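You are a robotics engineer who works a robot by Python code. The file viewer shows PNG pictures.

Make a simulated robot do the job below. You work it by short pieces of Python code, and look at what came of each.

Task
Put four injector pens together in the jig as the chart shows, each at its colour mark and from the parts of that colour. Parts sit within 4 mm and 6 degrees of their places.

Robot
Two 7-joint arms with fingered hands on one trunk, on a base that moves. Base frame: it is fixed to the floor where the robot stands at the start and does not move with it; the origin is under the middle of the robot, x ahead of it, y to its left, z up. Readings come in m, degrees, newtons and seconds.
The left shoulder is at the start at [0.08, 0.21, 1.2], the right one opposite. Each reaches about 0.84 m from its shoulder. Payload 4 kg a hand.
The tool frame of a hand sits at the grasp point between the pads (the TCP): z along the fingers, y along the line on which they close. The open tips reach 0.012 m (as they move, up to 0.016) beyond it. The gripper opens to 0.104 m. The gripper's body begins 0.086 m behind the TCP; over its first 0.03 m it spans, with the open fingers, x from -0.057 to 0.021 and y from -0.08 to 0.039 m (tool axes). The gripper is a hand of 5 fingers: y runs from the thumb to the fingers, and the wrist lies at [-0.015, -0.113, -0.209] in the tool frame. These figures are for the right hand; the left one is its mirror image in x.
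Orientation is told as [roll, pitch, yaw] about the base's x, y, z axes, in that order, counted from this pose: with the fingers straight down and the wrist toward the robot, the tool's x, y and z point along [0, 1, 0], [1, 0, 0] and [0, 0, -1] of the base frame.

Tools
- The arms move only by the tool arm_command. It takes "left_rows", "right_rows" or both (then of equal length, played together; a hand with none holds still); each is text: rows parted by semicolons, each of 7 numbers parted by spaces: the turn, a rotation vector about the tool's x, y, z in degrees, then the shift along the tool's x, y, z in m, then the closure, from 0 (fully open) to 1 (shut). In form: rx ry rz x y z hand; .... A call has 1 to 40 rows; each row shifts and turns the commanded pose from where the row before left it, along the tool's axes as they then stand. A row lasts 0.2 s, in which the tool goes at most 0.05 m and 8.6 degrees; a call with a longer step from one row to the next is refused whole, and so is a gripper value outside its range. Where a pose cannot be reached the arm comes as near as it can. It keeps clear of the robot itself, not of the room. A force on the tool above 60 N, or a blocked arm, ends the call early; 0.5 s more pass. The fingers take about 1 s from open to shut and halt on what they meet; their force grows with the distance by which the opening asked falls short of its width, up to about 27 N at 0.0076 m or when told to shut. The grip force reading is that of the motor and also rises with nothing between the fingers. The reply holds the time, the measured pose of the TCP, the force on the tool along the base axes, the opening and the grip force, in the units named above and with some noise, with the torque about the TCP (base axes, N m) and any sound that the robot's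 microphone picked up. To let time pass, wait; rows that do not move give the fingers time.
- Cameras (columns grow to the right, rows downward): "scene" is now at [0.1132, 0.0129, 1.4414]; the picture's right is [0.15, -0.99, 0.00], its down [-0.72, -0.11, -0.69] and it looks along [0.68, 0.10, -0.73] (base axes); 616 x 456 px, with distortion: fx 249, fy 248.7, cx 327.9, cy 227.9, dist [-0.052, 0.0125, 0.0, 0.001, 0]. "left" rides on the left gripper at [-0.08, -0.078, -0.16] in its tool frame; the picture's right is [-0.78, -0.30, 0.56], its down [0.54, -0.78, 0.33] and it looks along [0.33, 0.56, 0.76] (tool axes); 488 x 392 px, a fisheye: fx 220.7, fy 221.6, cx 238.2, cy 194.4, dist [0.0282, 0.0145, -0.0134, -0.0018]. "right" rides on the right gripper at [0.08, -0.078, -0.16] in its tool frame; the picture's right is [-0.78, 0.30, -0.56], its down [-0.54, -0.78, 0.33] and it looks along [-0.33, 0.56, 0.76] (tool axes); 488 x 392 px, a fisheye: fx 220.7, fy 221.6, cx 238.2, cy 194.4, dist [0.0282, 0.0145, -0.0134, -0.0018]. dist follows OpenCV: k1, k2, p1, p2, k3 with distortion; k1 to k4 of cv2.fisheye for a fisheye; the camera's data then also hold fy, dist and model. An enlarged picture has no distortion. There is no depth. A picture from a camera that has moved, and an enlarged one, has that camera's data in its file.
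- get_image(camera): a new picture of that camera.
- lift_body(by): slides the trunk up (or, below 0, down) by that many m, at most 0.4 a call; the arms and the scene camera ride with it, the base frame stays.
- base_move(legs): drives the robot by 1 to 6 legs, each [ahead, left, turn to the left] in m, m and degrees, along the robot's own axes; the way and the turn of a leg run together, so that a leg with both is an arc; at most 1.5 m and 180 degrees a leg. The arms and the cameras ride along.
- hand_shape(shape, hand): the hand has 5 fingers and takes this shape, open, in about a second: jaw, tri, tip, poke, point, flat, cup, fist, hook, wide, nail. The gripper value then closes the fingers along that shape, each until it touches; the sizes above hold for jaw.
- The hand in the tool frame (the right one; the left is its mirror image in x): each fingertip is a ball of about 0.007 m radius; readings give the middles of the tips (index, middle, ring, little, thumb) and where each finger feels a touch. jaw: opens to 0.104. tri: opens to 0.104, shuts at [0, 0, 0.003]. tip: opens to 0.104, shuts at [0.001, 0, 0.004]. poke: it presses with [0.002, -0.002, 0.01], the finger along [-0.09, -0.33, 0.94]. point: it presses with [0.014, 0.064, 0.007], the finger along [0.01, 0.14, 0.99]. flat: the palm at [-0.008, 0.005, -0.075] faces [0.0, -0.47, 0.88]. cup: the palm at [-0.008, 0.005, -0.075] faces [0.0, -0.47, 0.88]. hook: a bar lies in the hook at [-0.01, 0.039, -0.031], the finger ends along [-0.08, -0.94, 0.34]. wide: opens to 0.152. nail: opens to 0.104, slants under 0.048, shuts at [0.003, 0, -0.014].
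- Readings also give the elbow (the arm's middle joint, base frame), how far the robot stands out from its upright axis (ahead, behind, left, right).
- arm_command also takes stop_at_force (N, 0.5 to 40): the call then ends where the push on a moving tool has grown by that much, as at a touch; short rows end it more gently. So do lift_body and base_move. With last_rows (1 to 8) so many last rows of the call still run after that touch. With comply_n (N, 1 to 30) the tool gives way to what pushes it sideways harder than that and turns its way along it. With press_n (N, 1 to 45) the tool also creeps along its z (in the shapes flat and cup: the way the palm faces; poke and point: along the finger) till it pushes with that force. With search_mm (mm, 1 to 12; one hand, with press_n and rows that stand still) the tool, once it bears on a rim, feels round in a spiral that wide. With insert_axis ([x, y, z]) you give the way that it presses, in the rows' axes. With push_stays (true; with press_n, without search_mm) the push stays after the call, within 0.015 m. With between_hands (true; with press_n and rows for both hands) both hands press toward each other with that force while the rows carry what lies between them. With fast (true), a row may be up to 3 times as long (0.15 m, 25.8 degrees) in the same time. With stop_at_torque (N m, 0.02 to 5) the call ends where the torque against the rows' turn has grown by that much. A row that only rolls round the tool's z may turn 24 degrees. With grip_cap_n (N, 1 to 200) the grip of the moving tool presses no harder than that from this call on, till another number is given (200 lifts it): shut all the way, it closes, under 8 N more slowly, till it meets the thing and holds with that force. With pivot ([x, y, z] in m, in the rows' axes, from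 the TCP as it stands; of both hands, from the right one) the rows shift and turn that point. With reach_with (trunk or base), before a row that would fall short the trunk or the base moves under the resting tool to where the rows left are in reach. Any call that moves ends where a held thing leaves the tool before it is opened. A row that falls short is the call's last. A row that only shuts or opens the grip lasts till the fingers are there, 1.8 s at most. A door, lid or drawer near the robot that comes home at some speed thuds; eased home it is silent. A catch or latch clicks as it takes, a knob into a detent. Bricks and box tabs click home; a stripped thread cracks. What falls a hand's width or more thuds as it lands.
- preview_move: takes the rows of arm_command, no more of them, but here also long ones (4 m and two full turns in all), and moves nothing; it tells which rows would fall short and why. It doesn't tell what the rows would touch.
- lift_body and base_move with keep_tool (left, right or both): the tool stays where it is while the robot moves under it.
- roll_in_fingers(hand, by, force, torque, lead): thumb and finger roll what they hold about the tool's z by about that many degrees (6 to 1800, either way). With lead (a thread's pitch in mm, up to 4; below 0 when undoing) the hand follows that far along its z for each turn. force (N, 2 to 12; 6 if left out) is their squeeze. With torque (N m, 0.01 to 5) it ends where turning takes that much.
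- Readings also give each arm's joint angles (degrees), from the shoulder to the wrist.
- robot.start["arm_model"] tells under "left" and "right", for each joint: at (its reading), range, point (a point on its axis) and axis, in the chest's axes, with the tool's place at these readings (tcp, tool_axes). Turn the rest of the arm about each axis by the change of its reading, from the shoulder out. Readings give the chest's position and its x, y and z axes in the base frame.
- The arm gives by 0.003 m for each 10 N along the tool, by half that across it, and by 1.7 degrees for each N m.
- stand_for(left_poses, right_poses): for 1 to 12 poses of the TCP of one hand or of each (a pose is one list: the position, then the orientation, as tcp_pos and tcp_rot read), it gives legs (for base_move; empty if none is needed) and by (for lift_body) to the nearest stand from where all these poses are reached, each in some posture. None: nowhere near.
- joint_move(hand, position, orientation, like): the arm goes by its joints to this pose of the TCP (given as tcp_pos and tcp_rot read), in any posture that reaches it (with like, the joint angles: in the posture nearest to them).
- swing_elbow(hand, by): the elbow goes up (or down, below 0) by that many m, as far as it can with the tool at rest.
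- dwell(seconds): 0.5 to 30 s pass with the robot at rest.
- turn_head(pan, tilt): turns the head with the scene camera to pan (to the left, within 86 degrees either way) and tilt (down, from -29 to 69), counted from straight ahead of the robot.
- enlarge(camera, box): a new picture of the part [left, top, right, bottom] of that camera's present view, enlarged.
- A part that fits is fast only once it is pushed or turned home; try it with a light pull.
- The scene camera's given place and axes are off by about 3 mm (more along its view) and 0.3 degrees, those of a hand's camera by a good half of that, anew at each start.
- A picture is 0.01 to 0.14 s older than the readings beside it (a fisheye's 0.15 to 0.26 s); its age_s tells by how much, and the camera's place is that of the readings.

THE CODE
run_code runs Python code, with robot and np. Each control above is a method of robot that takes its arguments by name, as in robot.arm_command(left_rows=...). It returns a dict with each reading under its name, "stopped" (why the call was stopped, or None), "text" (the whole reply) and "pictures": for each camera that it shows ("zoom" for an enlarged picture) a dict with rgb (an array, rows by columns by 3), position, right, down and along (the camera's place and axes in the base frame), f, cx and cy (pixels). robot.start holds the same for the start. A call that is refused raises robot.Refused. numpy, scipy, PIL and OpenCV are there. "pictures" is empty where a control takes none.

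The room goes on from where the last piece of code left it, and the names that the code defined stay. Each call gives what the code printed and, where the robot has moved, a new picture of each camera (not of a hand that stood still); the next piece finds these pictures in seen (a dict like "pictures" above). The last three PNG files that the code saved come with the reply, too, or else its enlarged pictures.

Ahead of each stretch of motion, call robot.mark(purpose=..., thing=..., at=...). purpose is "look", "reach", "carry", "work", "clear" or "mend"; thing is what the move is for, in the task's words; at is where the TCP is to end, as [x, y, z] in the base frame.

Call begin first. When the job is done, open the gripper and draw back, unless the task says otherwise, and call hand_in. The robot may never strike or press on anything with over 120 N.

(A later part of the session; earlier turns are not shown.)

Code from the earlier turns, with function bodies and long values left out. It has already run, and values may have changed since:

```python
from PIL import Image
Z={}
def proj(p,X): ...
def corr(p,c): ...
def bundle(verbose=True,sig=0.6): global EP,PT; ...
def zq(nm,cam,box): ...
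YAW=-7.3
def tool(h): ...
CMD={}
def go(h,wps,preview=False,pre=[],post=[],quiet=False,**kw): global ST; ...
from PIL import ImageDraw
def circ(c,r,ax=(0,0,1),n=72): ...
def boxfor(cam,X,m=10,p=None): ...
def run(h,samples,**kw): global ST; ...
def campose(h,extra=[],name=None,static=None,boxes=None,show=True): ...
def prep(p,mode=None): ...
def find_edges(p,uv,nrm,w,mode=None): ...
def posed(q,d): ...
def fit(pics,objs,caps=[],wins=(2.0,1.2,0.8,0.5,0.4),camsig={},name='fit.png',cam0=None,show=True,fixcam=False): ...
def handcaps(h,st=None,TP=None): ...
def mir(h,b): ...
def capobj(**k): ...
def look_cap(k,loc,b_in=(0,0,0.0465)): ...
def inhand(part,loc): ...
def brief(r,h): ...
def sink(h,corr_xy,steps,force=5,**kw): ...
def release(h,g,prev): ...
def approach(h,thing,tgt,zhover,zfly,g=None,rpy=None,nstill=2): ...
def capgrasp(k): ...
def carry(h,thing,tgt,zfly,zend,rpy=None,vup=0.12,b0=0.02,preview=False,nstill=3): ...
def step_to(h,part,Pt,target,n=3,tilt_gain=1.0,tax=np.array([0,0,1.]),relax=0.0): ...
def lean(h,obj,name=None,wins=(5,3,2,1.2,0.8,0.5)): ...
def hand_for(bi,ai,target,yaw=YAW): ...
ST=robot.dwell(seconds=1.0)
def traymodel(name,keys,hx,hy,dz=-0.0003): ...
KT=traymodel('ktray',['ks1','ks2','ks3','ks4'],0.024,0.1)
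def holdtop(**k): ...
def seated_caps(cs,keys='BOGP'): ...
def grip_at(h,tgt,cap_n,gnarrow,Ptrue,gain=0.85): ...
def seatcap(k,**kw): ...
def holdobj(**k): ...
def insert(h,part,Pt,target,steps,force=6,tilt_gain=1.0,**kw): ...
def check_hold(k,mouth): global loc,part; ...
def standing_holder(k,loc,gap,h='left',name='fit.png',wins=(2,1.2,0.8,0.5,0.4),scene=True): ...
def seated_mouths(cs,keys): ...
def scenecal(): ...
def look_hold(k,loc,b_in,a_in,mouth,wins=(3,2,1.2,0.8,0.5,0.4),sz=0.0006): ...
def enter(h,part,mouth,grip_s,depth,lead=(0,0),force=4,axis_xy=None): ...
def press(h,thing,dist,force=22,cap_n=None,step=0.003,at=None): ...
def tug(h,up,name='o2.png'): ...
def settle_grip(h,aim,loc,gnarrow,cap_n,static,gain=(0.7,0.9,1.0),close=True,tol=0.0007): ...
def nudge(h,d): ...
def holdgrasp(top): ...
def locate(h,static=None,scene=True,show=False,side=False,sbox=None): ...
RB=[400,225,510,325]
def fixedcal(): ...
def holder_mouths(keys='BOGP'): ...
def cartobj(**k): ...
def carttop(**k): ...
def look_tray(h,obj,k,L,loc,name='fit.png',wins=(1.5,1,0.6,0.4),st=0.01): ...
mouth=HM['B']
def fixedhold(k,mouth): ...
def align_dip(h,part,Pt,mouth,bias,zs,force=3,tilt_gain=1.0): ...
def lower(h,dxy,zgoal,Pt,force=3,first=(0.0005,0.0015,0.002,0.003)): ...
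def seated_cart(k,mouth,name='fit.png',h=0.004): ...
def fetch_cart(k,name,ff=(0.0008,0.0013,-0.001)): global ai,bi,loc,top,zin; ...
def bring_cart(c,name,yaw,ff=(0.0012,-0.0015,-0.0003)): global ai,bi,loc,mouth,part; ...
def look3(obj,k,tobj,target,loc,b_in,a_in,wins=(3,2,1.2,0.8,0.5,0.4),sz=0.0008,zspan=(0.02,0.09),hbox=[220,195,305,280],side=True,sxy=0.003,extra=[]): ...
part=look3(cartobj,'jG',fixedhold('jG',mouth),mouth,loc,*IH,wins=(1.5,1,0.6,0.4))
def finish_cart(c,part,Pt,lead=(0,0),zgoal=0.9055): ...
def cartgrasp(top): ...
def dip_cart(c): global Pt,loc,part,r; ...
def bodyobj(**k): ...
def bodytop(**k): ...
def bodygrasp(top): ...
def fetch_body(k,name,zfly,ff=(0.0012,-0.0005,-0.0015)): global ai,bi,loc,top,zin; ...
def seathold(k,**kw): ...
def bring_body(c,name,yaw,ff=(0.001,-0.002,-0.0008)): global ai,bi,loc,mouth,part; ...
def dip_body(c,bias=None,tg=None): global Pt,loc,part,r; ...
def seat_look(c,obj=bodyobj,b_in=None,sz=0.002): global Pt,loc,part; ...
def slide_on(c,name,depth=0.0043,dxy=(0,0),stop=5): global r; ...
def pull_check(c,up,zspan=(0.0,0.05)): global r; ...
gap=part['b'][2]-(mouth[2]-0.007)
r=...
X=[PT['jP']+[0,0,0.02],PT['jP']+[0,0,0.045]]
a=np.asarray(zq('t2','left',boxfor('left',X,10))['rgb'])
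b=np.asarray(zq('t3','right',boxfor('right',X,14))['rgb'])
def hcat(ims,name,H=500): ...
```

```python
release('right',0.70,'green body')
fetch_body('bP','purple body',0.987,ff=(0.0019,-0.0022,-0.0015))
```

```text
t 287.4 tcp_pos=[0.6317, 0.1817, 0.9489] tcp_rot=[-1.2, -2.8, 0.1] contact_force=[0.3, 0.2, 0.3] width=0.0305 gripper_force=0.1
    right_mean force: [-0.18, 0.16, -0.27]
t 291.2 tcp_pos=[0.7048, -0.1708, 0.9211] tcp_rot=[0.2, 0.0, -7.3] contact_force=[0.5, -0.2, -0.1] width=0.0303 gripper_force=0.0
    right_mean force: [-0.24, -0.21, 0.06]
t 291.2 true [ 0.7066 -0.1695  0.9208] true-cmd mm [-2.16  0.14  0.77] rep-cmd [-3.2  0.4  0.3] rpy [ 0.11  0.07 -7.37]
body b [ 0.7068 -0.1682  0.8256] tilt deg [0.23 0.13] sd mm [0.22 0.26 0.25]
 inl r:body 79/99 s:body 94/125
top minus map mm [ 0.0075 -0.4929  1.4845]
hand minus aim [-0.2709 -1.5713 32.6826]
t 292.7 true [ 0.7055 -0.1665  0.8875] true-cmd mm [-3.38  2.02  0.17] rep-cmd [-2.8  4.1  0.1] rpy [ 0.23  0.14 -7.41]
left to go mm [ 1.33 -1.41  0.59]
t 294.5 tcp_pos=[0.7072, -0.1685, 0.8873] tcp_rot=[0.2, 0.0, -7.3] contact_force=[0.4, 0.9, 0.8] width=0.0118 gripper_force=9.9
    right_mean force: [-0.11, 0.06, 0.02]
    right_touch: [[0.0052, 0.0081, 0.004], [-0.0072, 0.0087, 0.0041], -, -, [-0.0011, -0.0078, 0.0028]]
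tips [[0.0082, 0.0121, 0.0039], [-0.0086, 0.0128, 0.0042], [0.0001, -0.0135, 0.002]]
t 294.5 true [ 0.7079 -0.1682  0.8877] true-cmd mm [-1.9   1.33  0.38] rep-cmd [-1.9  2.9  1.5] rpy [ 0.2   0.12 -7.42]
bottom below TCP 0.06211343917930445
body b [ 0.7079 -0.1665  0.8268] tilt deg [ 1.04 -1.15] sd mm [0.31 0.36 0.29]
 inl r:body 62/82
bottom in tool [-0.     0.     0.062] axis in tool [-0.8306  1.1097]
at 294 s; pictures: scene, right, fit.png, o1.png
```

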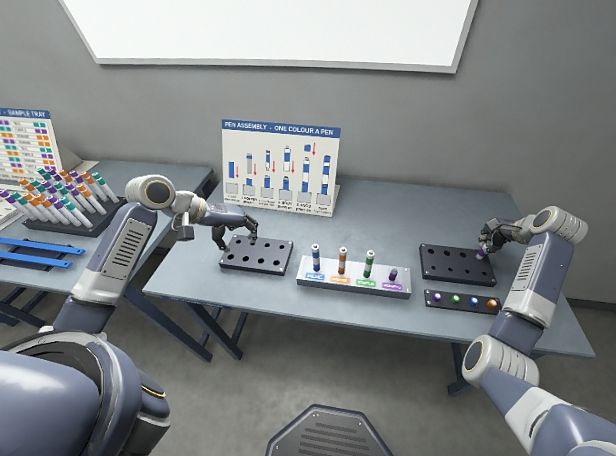

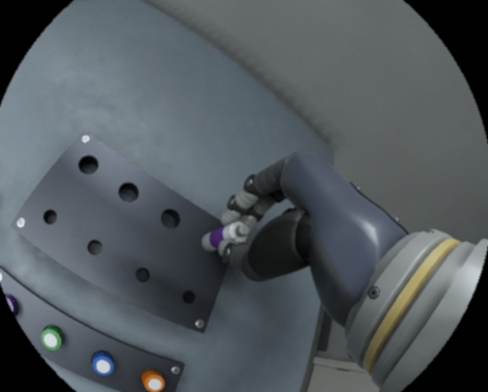

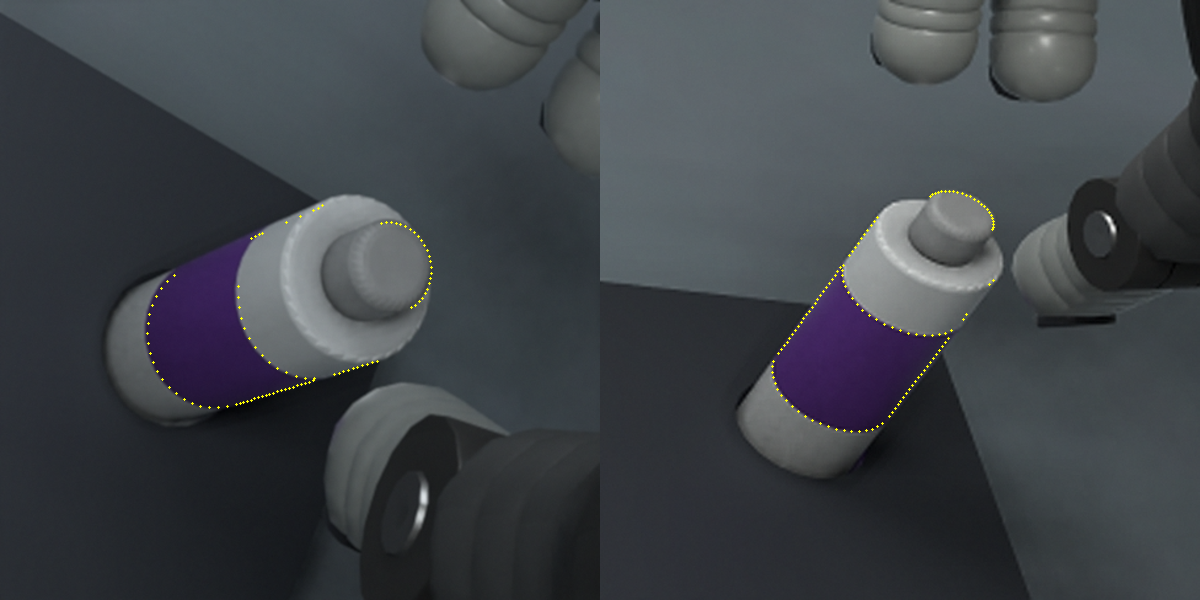

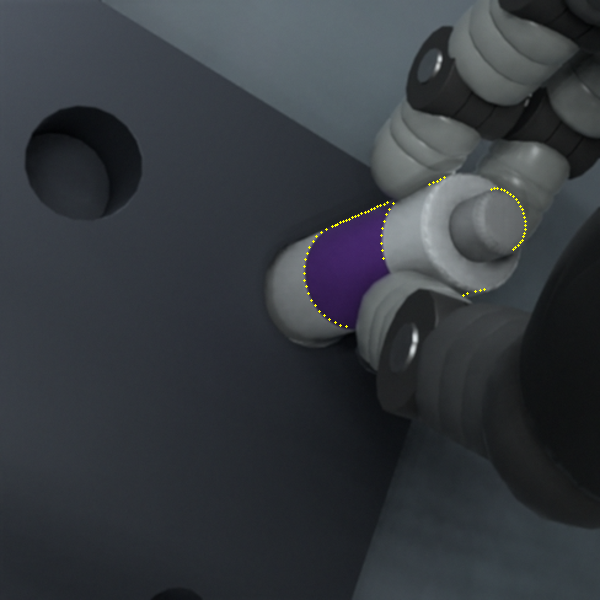

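```python
bring_body('P','purple body',-7.3,ff=(0.0028,-0.003,-0.0012))
```

```text
t 298.0 tcp_pos=[0.6238, 0.1107, 0.964] tcp_rot=[-1.0, -1.4, -7.4] contact_force=[0.9, 0.3, 0.4] width=0.0114 gripper_force=12.2
    right_mean force: [-0.37, 0.12, -0.15]
    right_touch: [[0.0063, 0.008, 0.0035], [-0.0058, 0.0088, 0.004], -, -, [-0.0007, -0.0078, 0.0035]]
[-11.5, 29.1, -7.5, 110.5, -9.1, -102.7, 14.1] [[0.0088, 0.0112, 0.0042], [-0.0089, 0.0124, 0.005], [-0.0005, -0.0134, 0.0039]]
t 298.0 true [0.6221 0.1128 0.9636] true-cmd mm [-0.96  2.54  1.54] rep-cmd [0.9 2.9 0.5] rpy [-0.93 -1.44 -7.37]
body b [0.6229 0.1101 0.902 ] tilt deg [-0.46  1.23] sd mm [0.1  0.11 0.12]
cam {'left': [-0.3, -0.2, -1.0, -0.9, 0.3, 0.9], 'right': [-2.1, -0.9, 0.8, -1.2, -0.5, 0.6], 'scene': [-0.8, -0.1, 0.3, -0.3, -0.0, 0.3]} inl r:body 122/148 r:hold 82/99 s:body 95/103 s:hold 86/99 l:body 84/119 l:hold 80/102
offset mm [ 1.72 -2.1   8.81] bottom in tool [-0.0016 -0.0004  0.0617]
at 298 s; pictures: scene, right, fit.png
```

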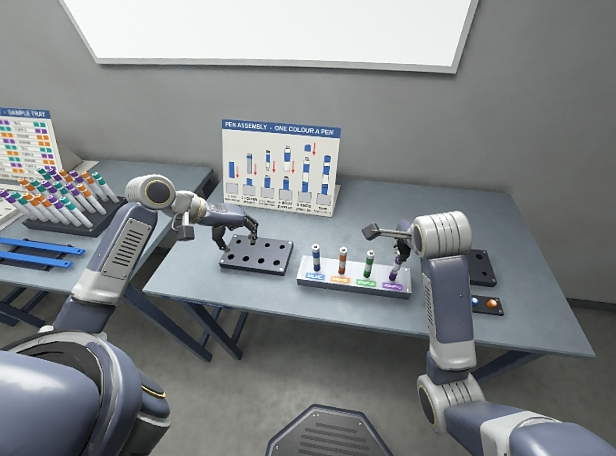

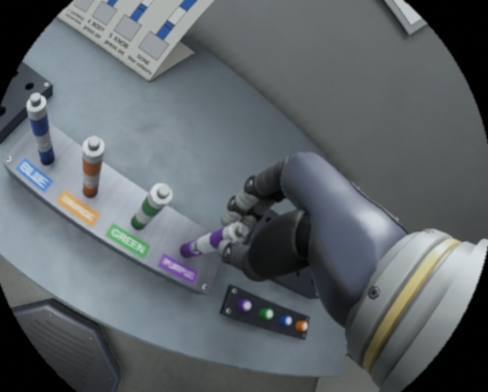

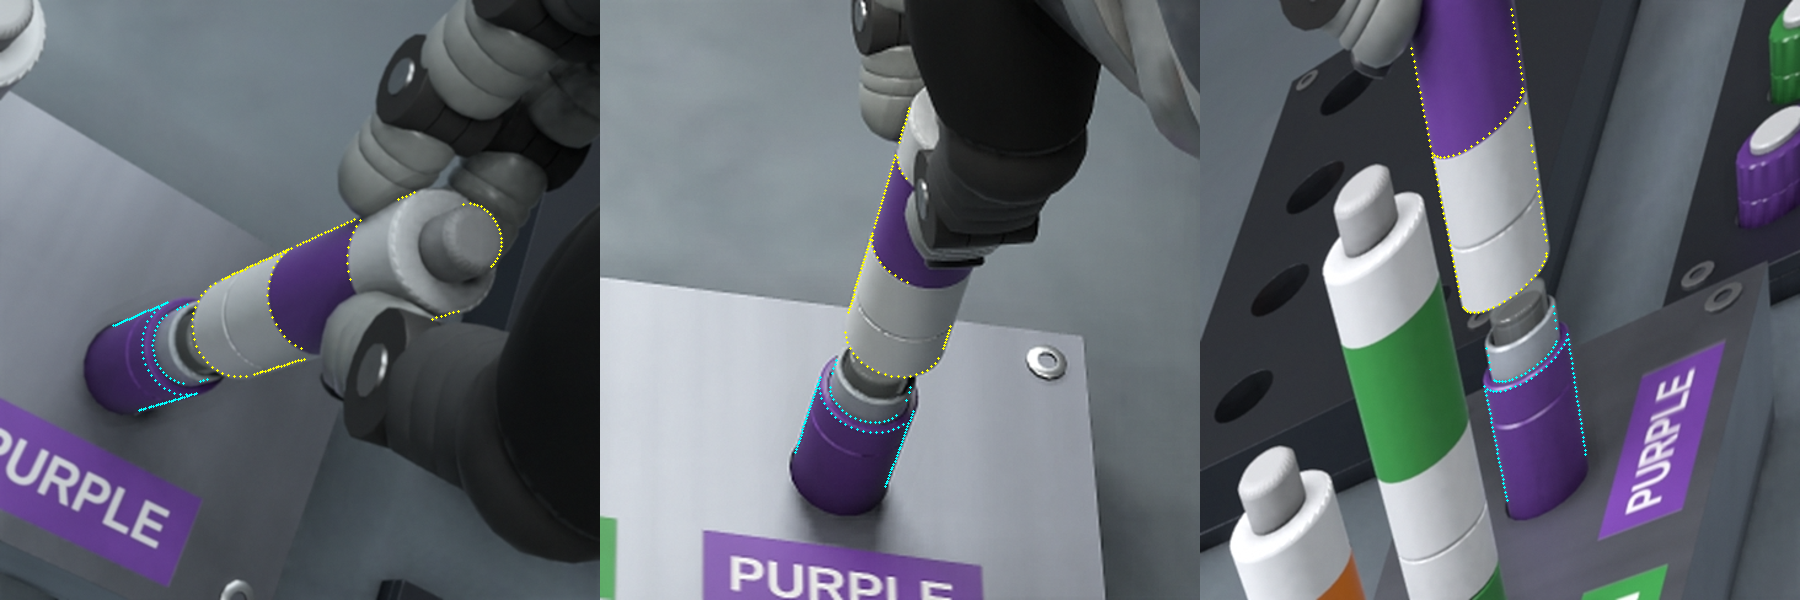

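```python
dip_body('P',bias=np.array([0.0006,-0.0006]))
```

```text
cmd step mm [-0.62  0.17 -3.26] rpy [ 0.33 -1.07 -7.32]
t 299.8 tcp_pos=[0.6227, 0.112, 0.9552] tcp_rot=[0.2, -0.9, -7.3] contact_force=[0.0, 0.3, 1.4] width=0.0114 gripper_force=11.7
    right_mean force: [0.08, -0.25, -0.34]
    right_touch: [[0.0065, 0.0085, 0.0041], [-0.0061, 0.0084, 0.005], -, -, [-0.0008, -0.0075, 0.0024]]
t 299.8 true [0.6205 0.1127 0.9565] true-cmd mm [-1.9   2.29  1.24] rep-cmd [-0.9  1.7  0.4] rpy [ 0.13 -1.15 -7.35]
by hand pose: offset [-0.0115 -1.0024  1.7069]
body b [0.621  0.111  0.8949] tilt deg [-0.13  0.38] sd mm [0.11 0.11 0.12]
cam {'left': [-0.4, -0.1, -1.0, -1.1, 0.2, 1.0], 'right': [-1.3, 0.1, 0.5, -1.0, -0.8, 1.1], 'scene': [-0.7, -0.1, 0.4, -0.4, -0.1, 0.3]} inl r:body 119/148 r:hold 79/93 s:body 87/106 s:hold 81/92 l:body 92/139 l:hold 74/100
offset mm [-0.19 -1.25  1.74] bottom in tool [-0.0018 -0.0005  0.0616]
at 300 s; pictures: scene, right, fit.png
```

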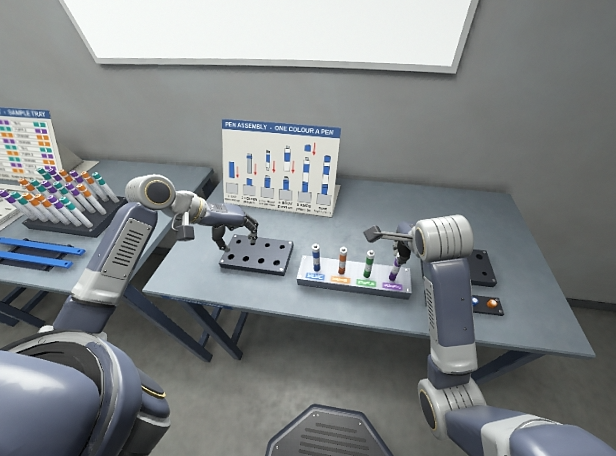

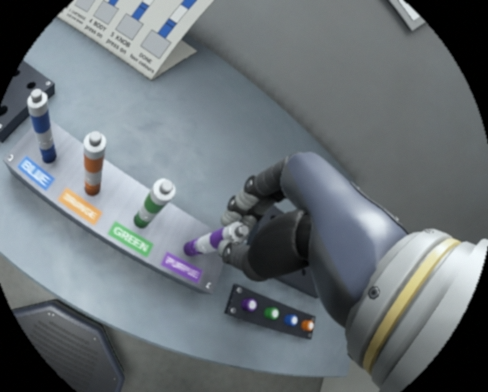

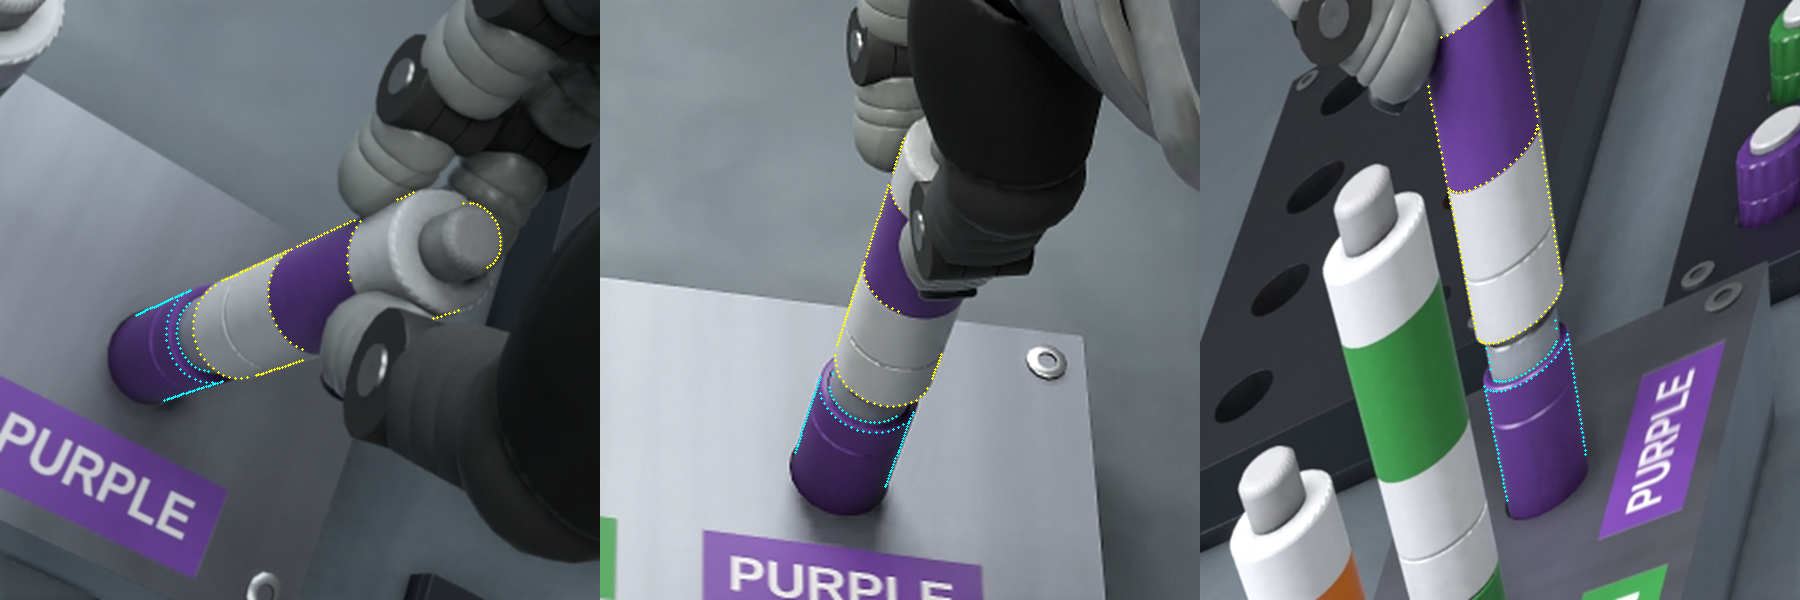

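```python
P,R=CMD['right'];d=np.array([0.0002,0.0012,0]);h0=part['b'][2]-mouth[2]
s=[(P+d*f+[0,0,z-h0],R,1.0) for f,z in [(0.9,0.0015),(1,0.0011),(1,0.0),(1,-0.002),(1,-0.0043),(1,-0.0043),(1,-0.0043)]]
r=run('right',s,stop_at_force=5)
if r['stopped']: CMD['right']=(np.array([P[0]+d[0],P[1]+d[1],tool('right')[0][2]]),R)
seat_look('P',sz=0.003);gap=part['b'][2]-(mouth[2]-0.007)
if not r['stopped'] and abs(r['right_mean force'][2])<2 and gap<0.0045:
    r=press('right','purple body',gap+0.005);seat_look('P')
```

```text
t 301.4 tcp_pos=[0.6197, 0.1127, 0.9502] tcp_rot=[0.3, -1.1, -7.3] contact_force=[0.1, 0.0, 0.0] width=0.012 gripper_force=12.1
    right_mean force: [0.02, 0.39, 0.05]
    right_touch: [[0.0058, 0.0079, 0.0042], [-0.0055, 0.0089, 0.004], -, -, [-0.0013, -0.0081, 0.0028]]
t 301.4 true [0.6197 0.1137 0.9515] true-cmd mm [-2.97  2.08  2.25] rep-cmd [-1.5  2.   1.8] rpy [ 0.23 -1.15 -7.31]
body b [0.6204 0.1124 0.8899] tilt deg [-0.28  0.37] sd mm [0.31 0.32 0.51]
hold b [0.6215 0.1126 0.8312] tilt deg [-0.38 -0.05] sd mm [0.31 0.32 0.3 ]
cam {'left': [-0.4, -0.1, -1.0, -1.1, -0.2, 1.3], 'right': [-1.5, -0.2, 0.2, -0.6, -0.6, 0.4], 'scene': [-0.8, -0.0, 0.4, -0.1, -0.5, 0.6]} inl r:body 123/151 r:hold 38/48 s:body 91/106 s:hold 49/51 l:body 94/140 l:hold 44/52
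offset mm [-0.75  0.15 -3.22] bottom in tool [-0.0015 -0.0003  0.0616]
gap to ring mm 3.7823361327216087
t 303.2 tcp_pos=[0.6208, 0.1126, 0.9478] tcp_rot=[0.2, -1.3, -7.4] contact_force=[0.2, 0.1, 8.5] width=0.0128 gripper_force=12.1
    right_mean force: [0.1, -0.38, 8.96]
    right_touch: [[0.0061, 0.0074, 0.0034], [-0.0061, 0.0096, 0.0034], -, -, [-0.0011, -0.0078, 0.0019]]
    heard: snap
tips [[0.0088, 0.0112, 0.0042], [-0.0079, 0.0116, 0.0036], [0.0004, -0.0132, 0.0016]]
t 303.2 true [0.6213 0.1139 0.9468] true-cmd mm [-1.37  2.2   6.3 ] rep-cmd [-0.3  1.6  6.6] rpy [ 0.22 -1.53 -7.34]
body b [0.6216 0.1126 0.8867] tilt deg [-0.08  0.4 ] sd mm [0.31 0.32 0.5 ]
hold b [0.6217 0.1126 0.8312] tilt deg [-0.08  0.2 ] sd mm [0.31 0.32 0.3 ]
cam {'left': [-0.4, -0.0, -1.0, -1.5, 0.2, 1.0], 'right': [-1.1, 0.3, -0.7, -0.3, -0.8, -1.2], 'scene': [-0.7, -0.1, 0.4, 0.0, -0.4, 0.6]} inl r:body 143/151 r:hold 44/44 s:body 86/101 s:hold 48/48 l:body 97/143 l:hold 43/52
offset mm [ 0.38  0.39 -6.49] bottom in tool [-0.0014 -0.0011  0.0601]
gap to ring mm 0.506398643527084
at 303 s; pictures: scene, right, fit.png
```

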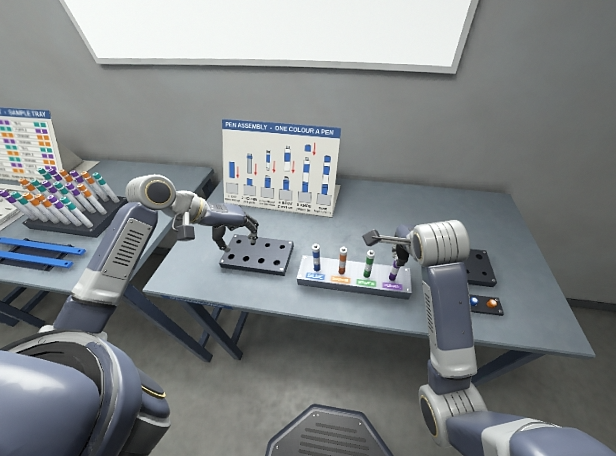

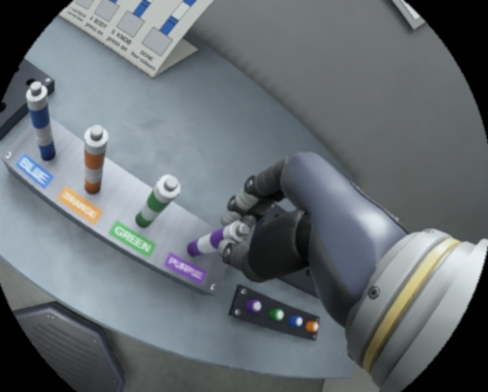

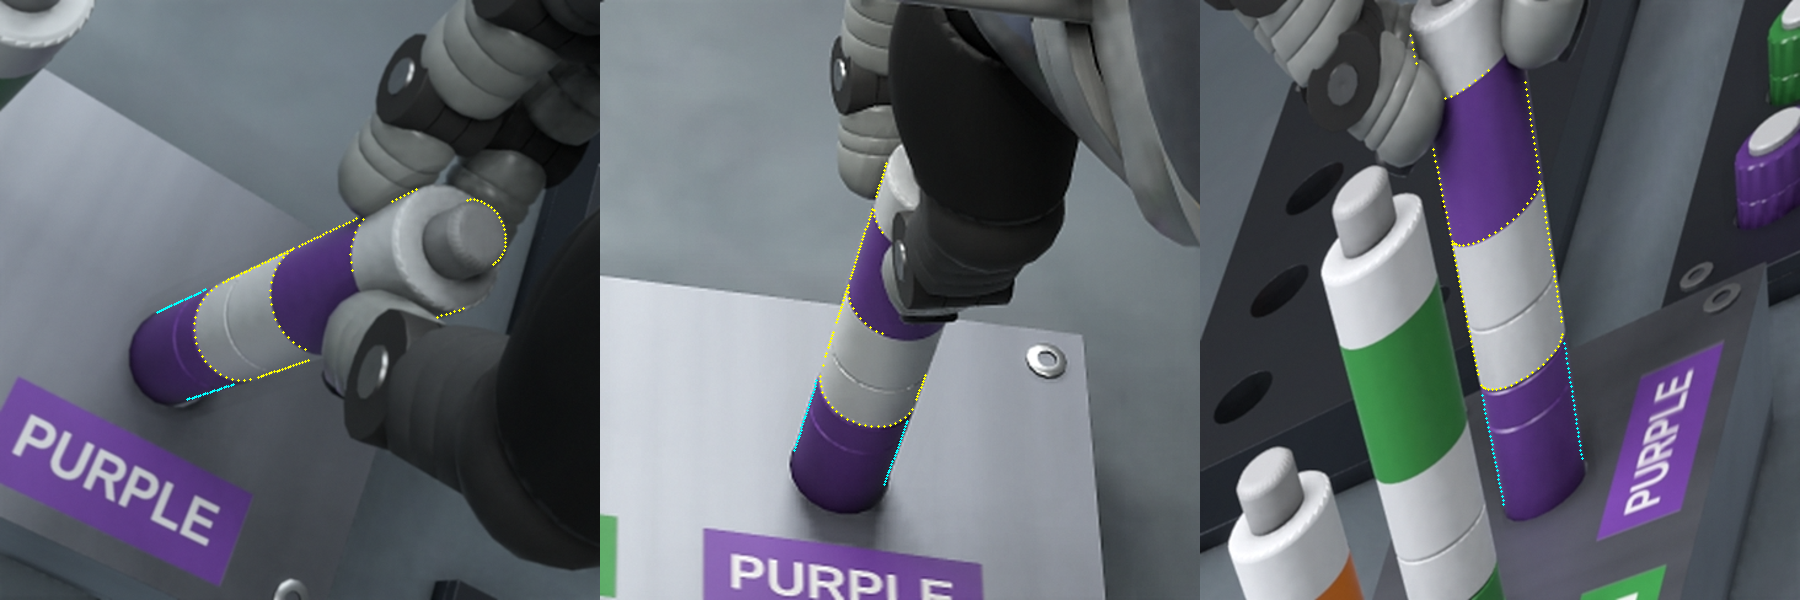

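```python
pull_check('P',0.0085)
X=[PT[k]+d for k in ['kP','kO'] for d in ([0,0,0],[0,0,-0.02])]
a=zq('k1','scene',boxfor('scene',X,10))['rgb'];b=zq('k2','right',boxfor('right',X,10))['rgb']
hcat([a,b],'o3.png',H=400)
print(KT if 'KT' in globals() else None, RB)
```

```text
,  0.8304],
       [ 0.6016,  0.0193,  0.8304],
       [ 0.5308, -0.1712,  0.8304],
       [ 0.5313, -0.1673,  0.8304],
       [ 0.5318, -0.1633,  0.8304],
       [ 0.5324, -0.1593,  0.8304],
       [ 0.5329, -0.1554,  0.8304],
       [ 0.5334, -0.1514,  0.8304],
       [ 0.5339, -0.1474,  0.8304],
       [ 0.5344, -0.1435,  0.8304],
       [ 0.5349, -0.1395,  0.8304],
       [ 0.5354, -0.1355,  0.8304],
       [ 0.5359, -0.1316,  0.8304],
       [ 0.5364, -0.1276,  0.8304],
       [ 0.5369, -0.1236,  0.8304],
       [ 0.5374, -0.1197,  0.8304],
       [ 0.5379, -0.1157,  0.8304],
       [ 0.5384, -0.1117,  0.8304],
       [ 0.539 , -0.1078,  0.8304],
       [ 0.5395, -0.1038,  0.8304],
       [ 0.54  , -0.0998,  0.8304],
       [ 0.5405, -0.0959,  0.8304],
       [ 0.541 , -0.0919,  0.8304],
       [ 0.5415, -0.0879,  0.8304],
       [ 0.542 , -0.084 ,  0.8304],
       [ 0.5425, -0.08  ,  0.8304],
       [ 0.543 , -0.076 ,  0.8304],
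       [ 0.5435, -0.0721,  0.8304],
       [ 0.544 , -0.0681,  0.8304],
       [ 0.5445, -0.0641,  0.8304],
       [ 0.545 , -0.0601,  0.8304],
       [ 0.5456, -0.0562,  0.8304],
       [ 0.5461, -0.0522,  0.8304],
       [ 0.5466, -0.0482,  0.8304],
       [ 0.5471, -0.0443,  0.8304],
       [ 0.5476, -0.0403,  0.8304],
       [ 0.5481, -0.0363,  0.8304],
       [ 0.5486, -0.0324,  0.8304],
       [ 0.5491, -0.0284,  0.8304],
       [ 0.5496, -0.0244,  0.8304],
       [ 0.5501, -0.0205,  0.8304],
       [ 0.5506, -0.0165,  0.8304],
       [ 0.5511, -0.0125,  0.8304],
       [ 0.5516, -0.0086,  0.8304],
       [ 0.5522, -0.0046,  0.8304],
       [ 0.5527, -0.0006,  0.8304],
       [ 0.5532,  0.0033,  0.8304],
       [ 0.5537,  0.0073,  0.8304],
       [ 0.5542,  0.0113,  0.8304],
       [ 0.5547,  0.0152,  0.8304],
       [ 0.5552,  0.0192,  0.8304],
       [ 0.5557,  0.0232,  0.8304],
       [ 0.5326, -0.1735,  0.8304],
       [ 0.5345, -0.1737,  0.8304],
       [ 0.5365, -0.174 ,  0.8304],
       [ 0.5385, -0.1742,  0.8304],
       [ 0.5405, -0.1745,  0.8304],
       [ 0.5425, -0.1747,  0.8304],
       [ 0.5445, -0.175 ,  0.8304],
       [ 0.5464, -0.1753,  0.8304],
       [ 0.5484, -0.1755,  0.8304],
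       [ 0.5504, -0.1758,  0.8304],
       [ 0.5524, -0.176 ,  0.8304],
       [ 0.5544, -0.1763,  0.8304],
       [ 0.5564, -0.1765,  0.8304],
       [ 0.5583, -0.1768,  0.8304],
       [ 0.5603, -0.177 ,  0.8304],
       [ 0.5623, -0.1773,  0.8304],
       [ 0.5643, -0.1775,  0.8304],
       [ 0.5663, -0.1778,  0.8304],
       [ 0.5683, -0.178 ,  0.8304],
       [ 0.5703, -0.1783,  0.8304],
       [ 0.5722, -0.1786,  0.8304],
       [ 0.5742, -0.1788,  0.8304],
       [ 0.5762, -0.1791,  0.8304]]), array([[ 0.127 ,  0.9919,  0.    ],
       [ 0.127 ,  0.9919,  0.    ],
       [ 0.127 ,  0.9919,  0.    ],
       [ 0.127 ,  0.9919,  0.    ],
       [ 0.127 ,  0.9919,  0.    ],
       [ 0.127 ,  0.9919,  0.    ],
       [ 0.127 ,  0.9919,  0.    ],
       [ 0.127 ,  0.9919,  0.    ],
       [ 0.127 ,  0.9919,  0.    ],
       [ 0.127 ,  0.9919,  0.    ],
       [ 0.127 ,  0.9919,  0.    ],
       [ 0.127 ,  0.9919,  0.    ],
       [ 0.127 ,  0.9919,  0.    ],
       [ 0.127 ,  0.9919,  0.    ],
       [ 0.127 ,  0.9919,  0.    ],
       [ 0.127 ,  0.9919,  0.    ],
       [ 0.127 ,  0.9919,  0.    ],
       [ 0.127 ,  0.9919,  0.    ],
       [ 0.127 ,  0.9919,  0.    ],
       [ 0.127 ,  0.9919,  0.    ],
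       [ 0.127 ,  0.9919,  0.    ],
       [ 0.127 ,  0.9919,  0.    ],
       [ 0.127 ,  0.9919,  0.    ],
       [ 0.127 ,  0.9919,  0.    ],
       [ 0.127 ,  0.9919,  0.    ],
       [ 0.127 ,  0.9919,  0.    ],
       [ 0.127 ,  0.9919,  0.    ],
       [ 0.127 ,  0.9919,  0.    ],
       [ 0.127 ,  0.9919,  0.    ],
       [ 0.127 ,  0.9919,  0.    ],
       [ 0.127 ,  0.9919,  0.    ],
       [ 0.127 ,  0.9919,  0.    ],
       [ 0.127 ,  0.9919,  0.    ],
       [ 0.127 ,  0.9919,  0.    ],
       [ 0.127 ,  0.9919,  0.    ],
       [ 0.127 ,  0.9919,  0.    ],
       [ 0.127 ,  0.9919,  0.    ],
       [ 0.127 ,  0.9919,  0.    ],
       [ 0.127 ,  0.9919,  0.    ],
       [ 0.127 ,  0.9919,  0.    ],
       [ 0.127 ,  0.9919,  0.    ],
       [ 0.127 ,  0.9919,  0.    ],
       [ 0.127 ,  0.9919,  0.    ],
       [ 0.127 ,  0.9919,  0.    ],
       [ 0.127 ,  0.9919,  0.    ],
       [ 0.127 ,  0.9919,  0.    ],
       [ 0.127 ,  0.9919,  0.    ],
       [ 0.127 ,  0.9919,  0.    ],
       [ 0.127 ,  0.9919,  0.    ],
       [ 0.127 ,  0.9919,  0.    ],
       [ 0.9919, -0.127 ,  0.    ],
       [ 0.9919, -0.127 ,  0.    ],
       [ 0.9919, -0.127 ,  0.    ],
       [ 0.9919, -0.127 ,  0.    ],
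       [ 0.9919, -0.127 ,  0.    ],
       [ 0.9919, -0.127 ,  0.    ],
       [ 0.9919, -0.127 ,  0.    ],
       [ 0.9919, -0.127 ,  0.    ],
       [ 0.9919, -0.127 ,  0.    ],
       [ 0.9919, -0.127 ,  0.    ],
       [ 0.9919, -0.127 ,  0.    ],
       [ 0.9919, -0.127 ,  0.    ],
       [ 0.9919, -0.127 ,  0.    ],
       [ 0.9919, -0.127 ,  0.    ],
       [ 0.9919, -0.127 ,  0.    ],
       [ 0.9919, -0.127 ,  0.    ],
       [ 0.9919, -0.127 ,  0.    ],
       [ 0.9919, -0.127 ,  0.    ],
       [ 0.9919, -0.127 ,  0.    ],
       [ 0.9919, -0.127 ,  0.    ],
       [ 0.9919, -0.127 ,  0.    ],
       [ 0.9919, -0.127 ,  0.    ],
       [ 0.9919, -0.127 ,  0.    ],
       [ 0.127 ,  0.9919,  0.    ],
       [ 0.127 ,  0.9919,  0.    ],
       [ 0.127 ,  0.9919,  0.    ],
       [ 0.127 ,  0.9919,  0.    ],
       [ 0.127 ,  0.9919,  0.    ],
       [ 0.127 ,  0.9919,  0.    ],
       [ 0.127 ,  0.9919,  0.    ],
       [ 0.127 ,  0.9919,  0.    ],
       [ 0.127 ,  0.9919,  0.    ],
       [ 0.127 ,  0.9919,  0.    ],
       [ 0.127 ,  0.9919,  0.    ],
       [ 0.127 ,  0.9919,  0.    ],
       [ 0.127 ,  0.9919,  0.    ],
       [ 0.127 ,  0.9919,  0.    ],
       [ 0.127 ,  0.9919,  0.    ],
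       [ 0.127 ,  0.9919,  0.    ],
       [ 0.127 ,  0.9919,  0.    ],
       [ 0.127 ,  0.9919,  0.    ],
       [ 0.127 ,  0.9919,  0.    ],
       [ 0.127 ,  0.9919,  0.    ],
       [ 0.127 ,  0.9919,  0.    ],
       [ 0.127 ,  0.9919,  0.    ],
       [ 0.127 ,  0.9919,  0.    ],
       [ 0.127 ,  0.9919,  0.    ],
       [ 0.127 ,  0.9919,  0.    ],
       [ 0.127 ,  0.9919,  0.    ],
       [ 0.127 ,  0.9919,  0.    ],
       [ 0.127 ,  0.9919,  0.    ],
       [ 0.127 ,  0.9919,  0.    ],
       [ 0.127 ,  0.9919,  0.    ],
       [ 0.127 ,  0.9919,  0.    ],
       [ 0.127 ,  0.9919,  0.    ],
       [ 0.127 ,  0.9919,  0.    ],
       [ 0.127 ,  0.9919,  0.    ],
       [ 0.127 ,  0.9919,  0.    ],
       [ 0.127 ,  0.9919,  0.    ],
       [ 0.127 ,  0.9919,  0.    ],
       [ 0.127 ,  0.9919,  0.    ],
       [ 0.127 ,  0.9919,  0.    ],
       [ 0.127 ,  0.9919,  0.    ],
       [ 0.127 ,  0.9919,  0.    ],
       [ 0.127 ,  0.9919,  0.    ],
       [ 0.127 ,  0.9919,  0.    ],
       [ 0.127 ,  0.9919,  0.    ],
       [ 0.127 ,  0.9919,  0.    ],
       [ 0.127 ,  0.9919,  0.    ],
       [ 0.127 ,  0.9919,  0.    ],
       [ 0.127 ,  0.9919,  0.    ],
       [ 0.127 ,  0.9919,  0.    ],
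       [ 0.127 ,  0.9919,  0.    ],
       [ 0.9919, -0.127 ,  0.    ],
       [ 0.9919, -0.127 ,  0.    ],
       [ 0.9919, -0.127 ,  0.    ],
       [ 0.9919, -0.127 ,  0.    ],
       [ 0.9919, -0.127 ,  0.    ],
       [ 0.9919, -0.127 ,  0.    ],
       [ 0.9919, -0.127 ,  0.    ],
       [ 0.9919, -0.127 ,  0.    ],
       [ 0.9919, -0.127 ,  0.    ],
       [ 0.9919, -0.127 ,  0.    ],
       [ 0.9919, -0.127 ,  0.    ],
       [ 0.9919, -0.127 ,  0.    ],
       [ 0.9919, -0.127 ,  0.    ],
       [ 0.9919, -0.127 ,  0.    ],
       [ 0.9919, -0.127 ,  0.    ],
       [ 0.9919, -0.127 ,  0.    ],
       [ 0.9919, -0.127 ,  0.    ],
       [ 0.9919, -0.127 ,  0.    ],
       [ 0.9919, -0.127 ,  0.    ],
       [ 0.9919, -0.127 ,  0.    ],
       [ 0.9919, -0.127 ,  0.    ],
       [ 0.9919, -0.127 ,  0.    ],
       [ 0.9919, -0.127 ,  0.    ]]))], 'b': array([ 0.5671, -0.0771,  0.8304])} [400, 225, 510, 325]
at 304 s; pictures: scene, right, o2.png, o1.png, o3.png
```

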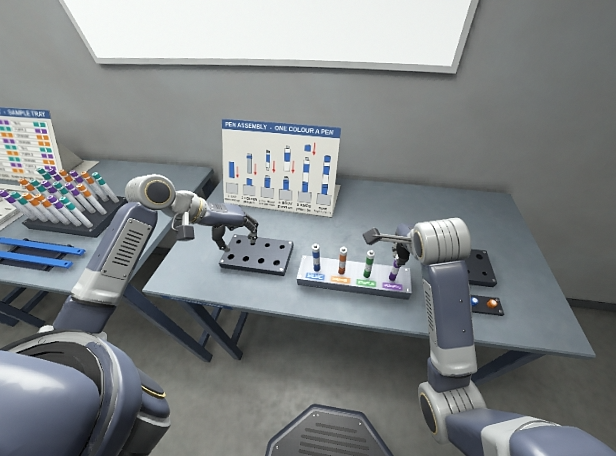

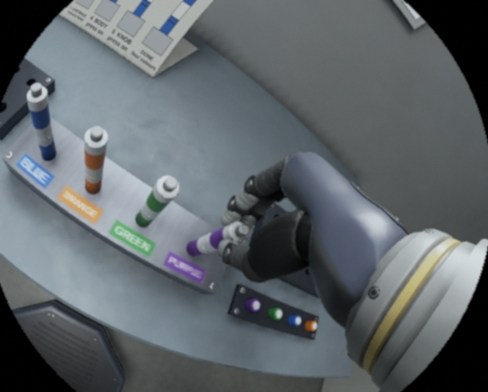

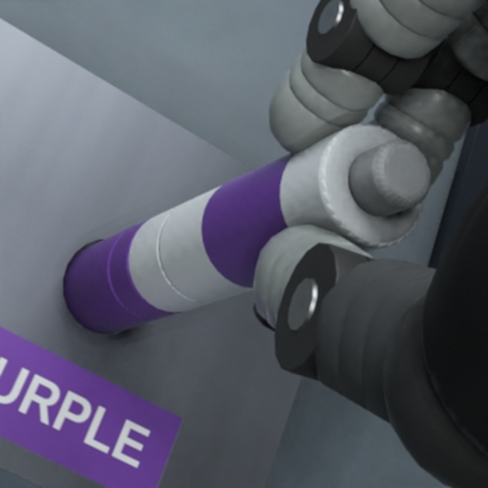

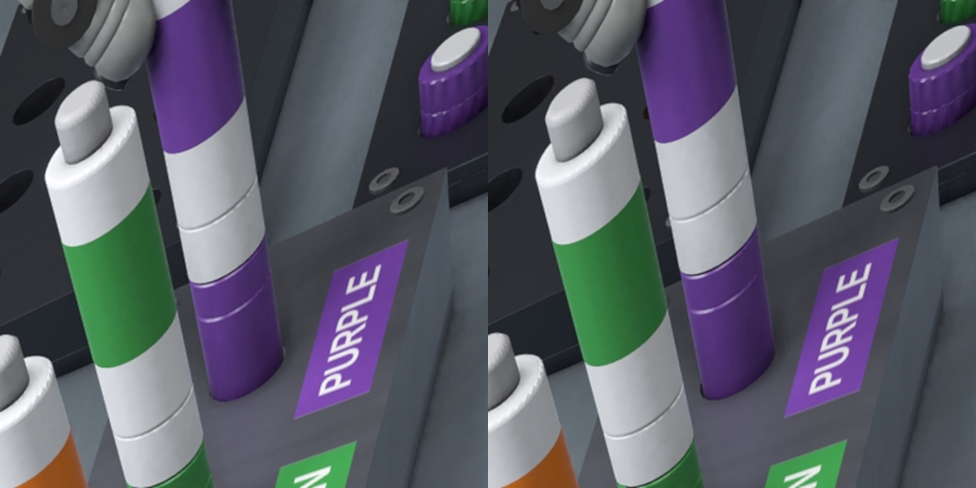

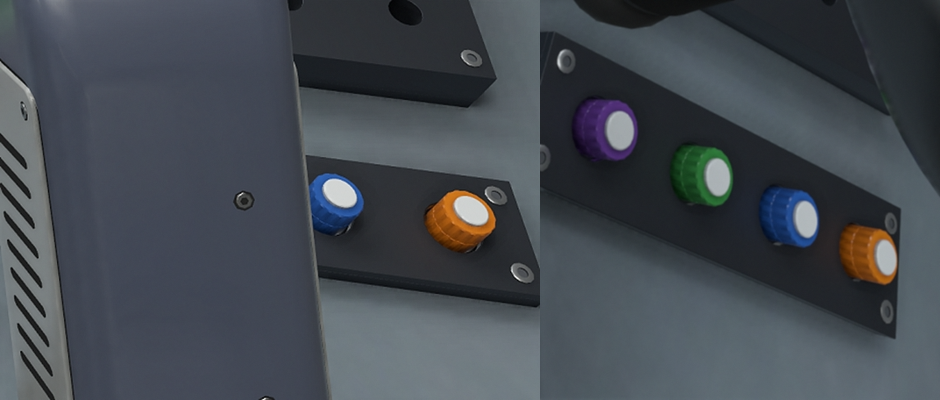

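```python
loc=locate('right',side=True);Pt,Rt,cs,HC=loc
print(cs)
ims=[]
for k,cam in [('kP','right'),('kG','right'),('kP','left'),('kB','scene'),('kO','scene')]:
    p=zq('k_'+k+cam,cam,boxfor(cam,[PT[k],PT[k]-[0,0,0.014]],9))
    q=posed(corr(p,cam),cs[cam]);im=Image.fromarray(np.asarray(p['rgb']));d=ImageDraw.Draw(im)
    for X,col in [(circ(PT[k],0.0058,n=36),'red'),(circ(PT[k]-[0,0,0.002],0.0092,n=36),'yellow'),(circ([PT[k][0],PT[k][1],0.8304],0.0092,n=36),'cyan')]:
        for u,v in proj(q,X): d.ellipse([u-1,v-1,u+1,v+1],fill=col)
    ims.append(np.asarray(im))
hcat(ims[:3],'o1.png');hcat(ims[3:],'o2.png')
print({k:PT[k] for k in ['kP','kG','kB','kO']})
```

```text
t 304.1 true [0.6208 0.1135 0.949 ] true-cmd mm [-1.86  1.84  0.04] rep-cmd [-1.7  1.7  1.4] rpy [ 0.28 -1.07 -7.32]
{'left': array([-0.0002, -0.0003, -0.0013, -0.0006, -0.0001,  0.0008]), 'right': array([-0.0003,  0.0001, -0.0014, -0.    , -0.0005,  0.0008]), 'scene': array([-0.0007, -0.0001,  0.0003, -0.0003, -0.0001,  0.0002])}
{'kP': array([ 0.5764, -0.0056,  0.8446]), 'kG': array([ 0.5702, -0.0533,  0.8446]), 'kB': array([ 0.5642, -0.1006,  0.8445]), 'kO': array([ 0.558 , -0.1483,  0.8445])}
at 304 s; pictures: o1.png, o2.png
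```

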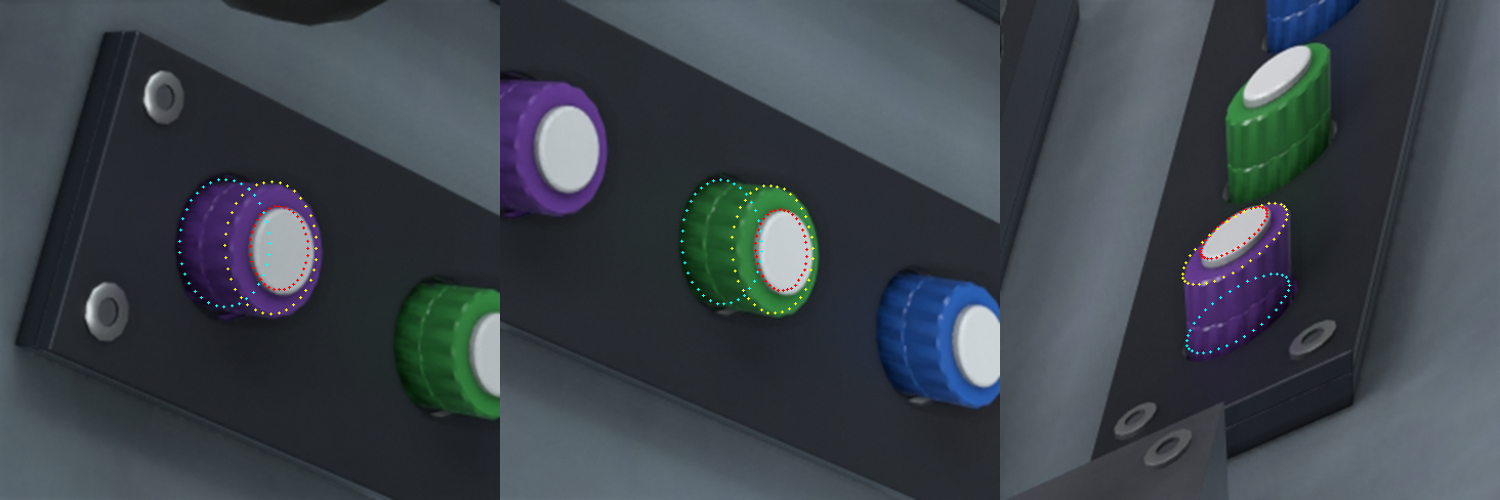

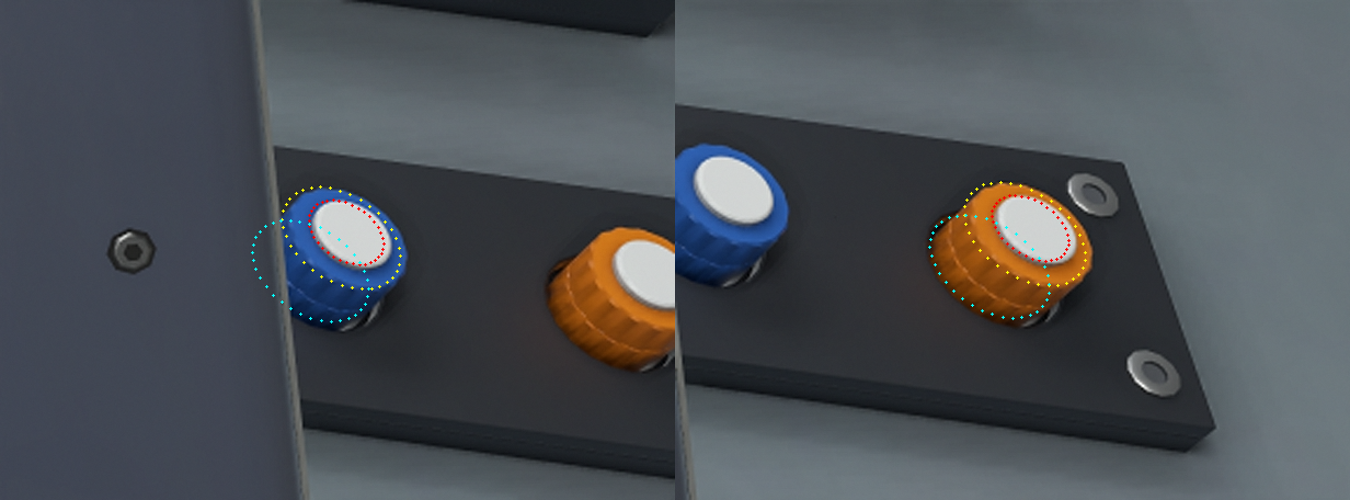

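```python
print(ST['right_fingertips'])
LK=0.0186;RK=0.0093
def knobobj(**k): return dict(dict(name='knob',spec=[('arc',0.0061,0.0172,-80,80),('arc',0.0059,0.0183,100,260),('sil',RK,0.006,0.016),('arc',RK-0.0002,0.0168,100,260)],modes=[1,1,1,1],solid=[(RK,0,0.0171),(0.006,0.017,0.0185)]),**k)
for k,cams in [('kP',['right','left']),('kG',['right','left']),('kB',['right','scene']),('kO',['right','scene'])]:
    pics=[Z.get('k_'+k+c) or zq('k_'+k+c,c,boxfor(c,[PT[k],PT[k]-[0,0,0.014]],9)) for c in cams]
    o,_=fit(pics,[knobobj(b=PT[k]-[0,0,LK],sb=[0.001,0.001,0.001],st=0.005)],HC,wins=(1.5,1,0.6,0.4),cam0=cs,fixcam=True,name='o1.png' if k=='kG' else 'o2.png' if k=='kO' else None)
    print(k,(o[0]['b']+[0,0,LK]-PT[k])*1000)
def over_pens(P,Q,zfly,yclear=0.055):
    f=(P[1]-yclear)/(P[1]-Q[1]);return [P[0]+(Q[0]-P[0])*f,yclear,zfly]
def knob_way(k,zfly,ff,g=0.70,zh=0.872):
    P=CMD['right'][0];t=PT[k]+ff
    return [dict(p=[P[0],P[1],zfly],v=0.15,b=0.018),dict(p=over_pens(P,t,zfly),b=0.04,g=g),dict(p=[t[0],t[1],zh+0.03],rpy=[0,0,YAW],b=0.025),dict(p=[t[0],t[1],zh],v=0.1)]
go('right',knob_way('kB',0.987,np.array([0.002,-0.002,0]),zh=0.843),preview=True)
```

```text
[[0.0088, 0.0112, 0.0042], [-0.0078, 0.0131, 0.0051], [-0.0252, -0.0036, -0.0647], [-0.0369, -0.0051, -0.071], [0.0004, -0.0132, 0.0016]]
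knob b [ 0.5764 -0.0072  0.8253] tilt deg [-0.05  0.1 ] sd mm [0.09 0.24 0.18]
 inl r:knob 58/78 l:knob 46/65
kP [-0.0271 -1.6327 -0.634 ]
knob b [ 0.5701 -0.0547  0.8259] tilt deg [-0.02  0.05] sd mm [0.08 0.29 0.18]
 inl r:knob 63/83 l:knob 44/56
kG [-0.0409 -1.3451 -0.1064]
knob b [ 0.5638 -0.1013  0.8271] tilt deg [-0.03  0.08] sd mm [0.1  0.16 0.17]
 inl r:knob 63/86 s:knob 68/83
kB [-0.341  -0.6315  1.1672]
knob b [ 0.5576 -0.1488  0.8273] tilt deg [0.01 0.09] sd mm [0.1  0.16 0.16]
 inl r:knob 47/83 s:knob 75/85
kO [-0.3912 -0.4659  1.3325]
11 every row is in reach
right fingertips at the last pose, as now bent (base frame): [[0.576, -0.095, 0.841], [0.576, -0.111, 0.841], [0.557, -0.126, 0.91], [0.554, -0.138, 0.916], [0.551, -0.1, 0.843]]
at 304 s; pictures: scene, o1.png, o2.png
```

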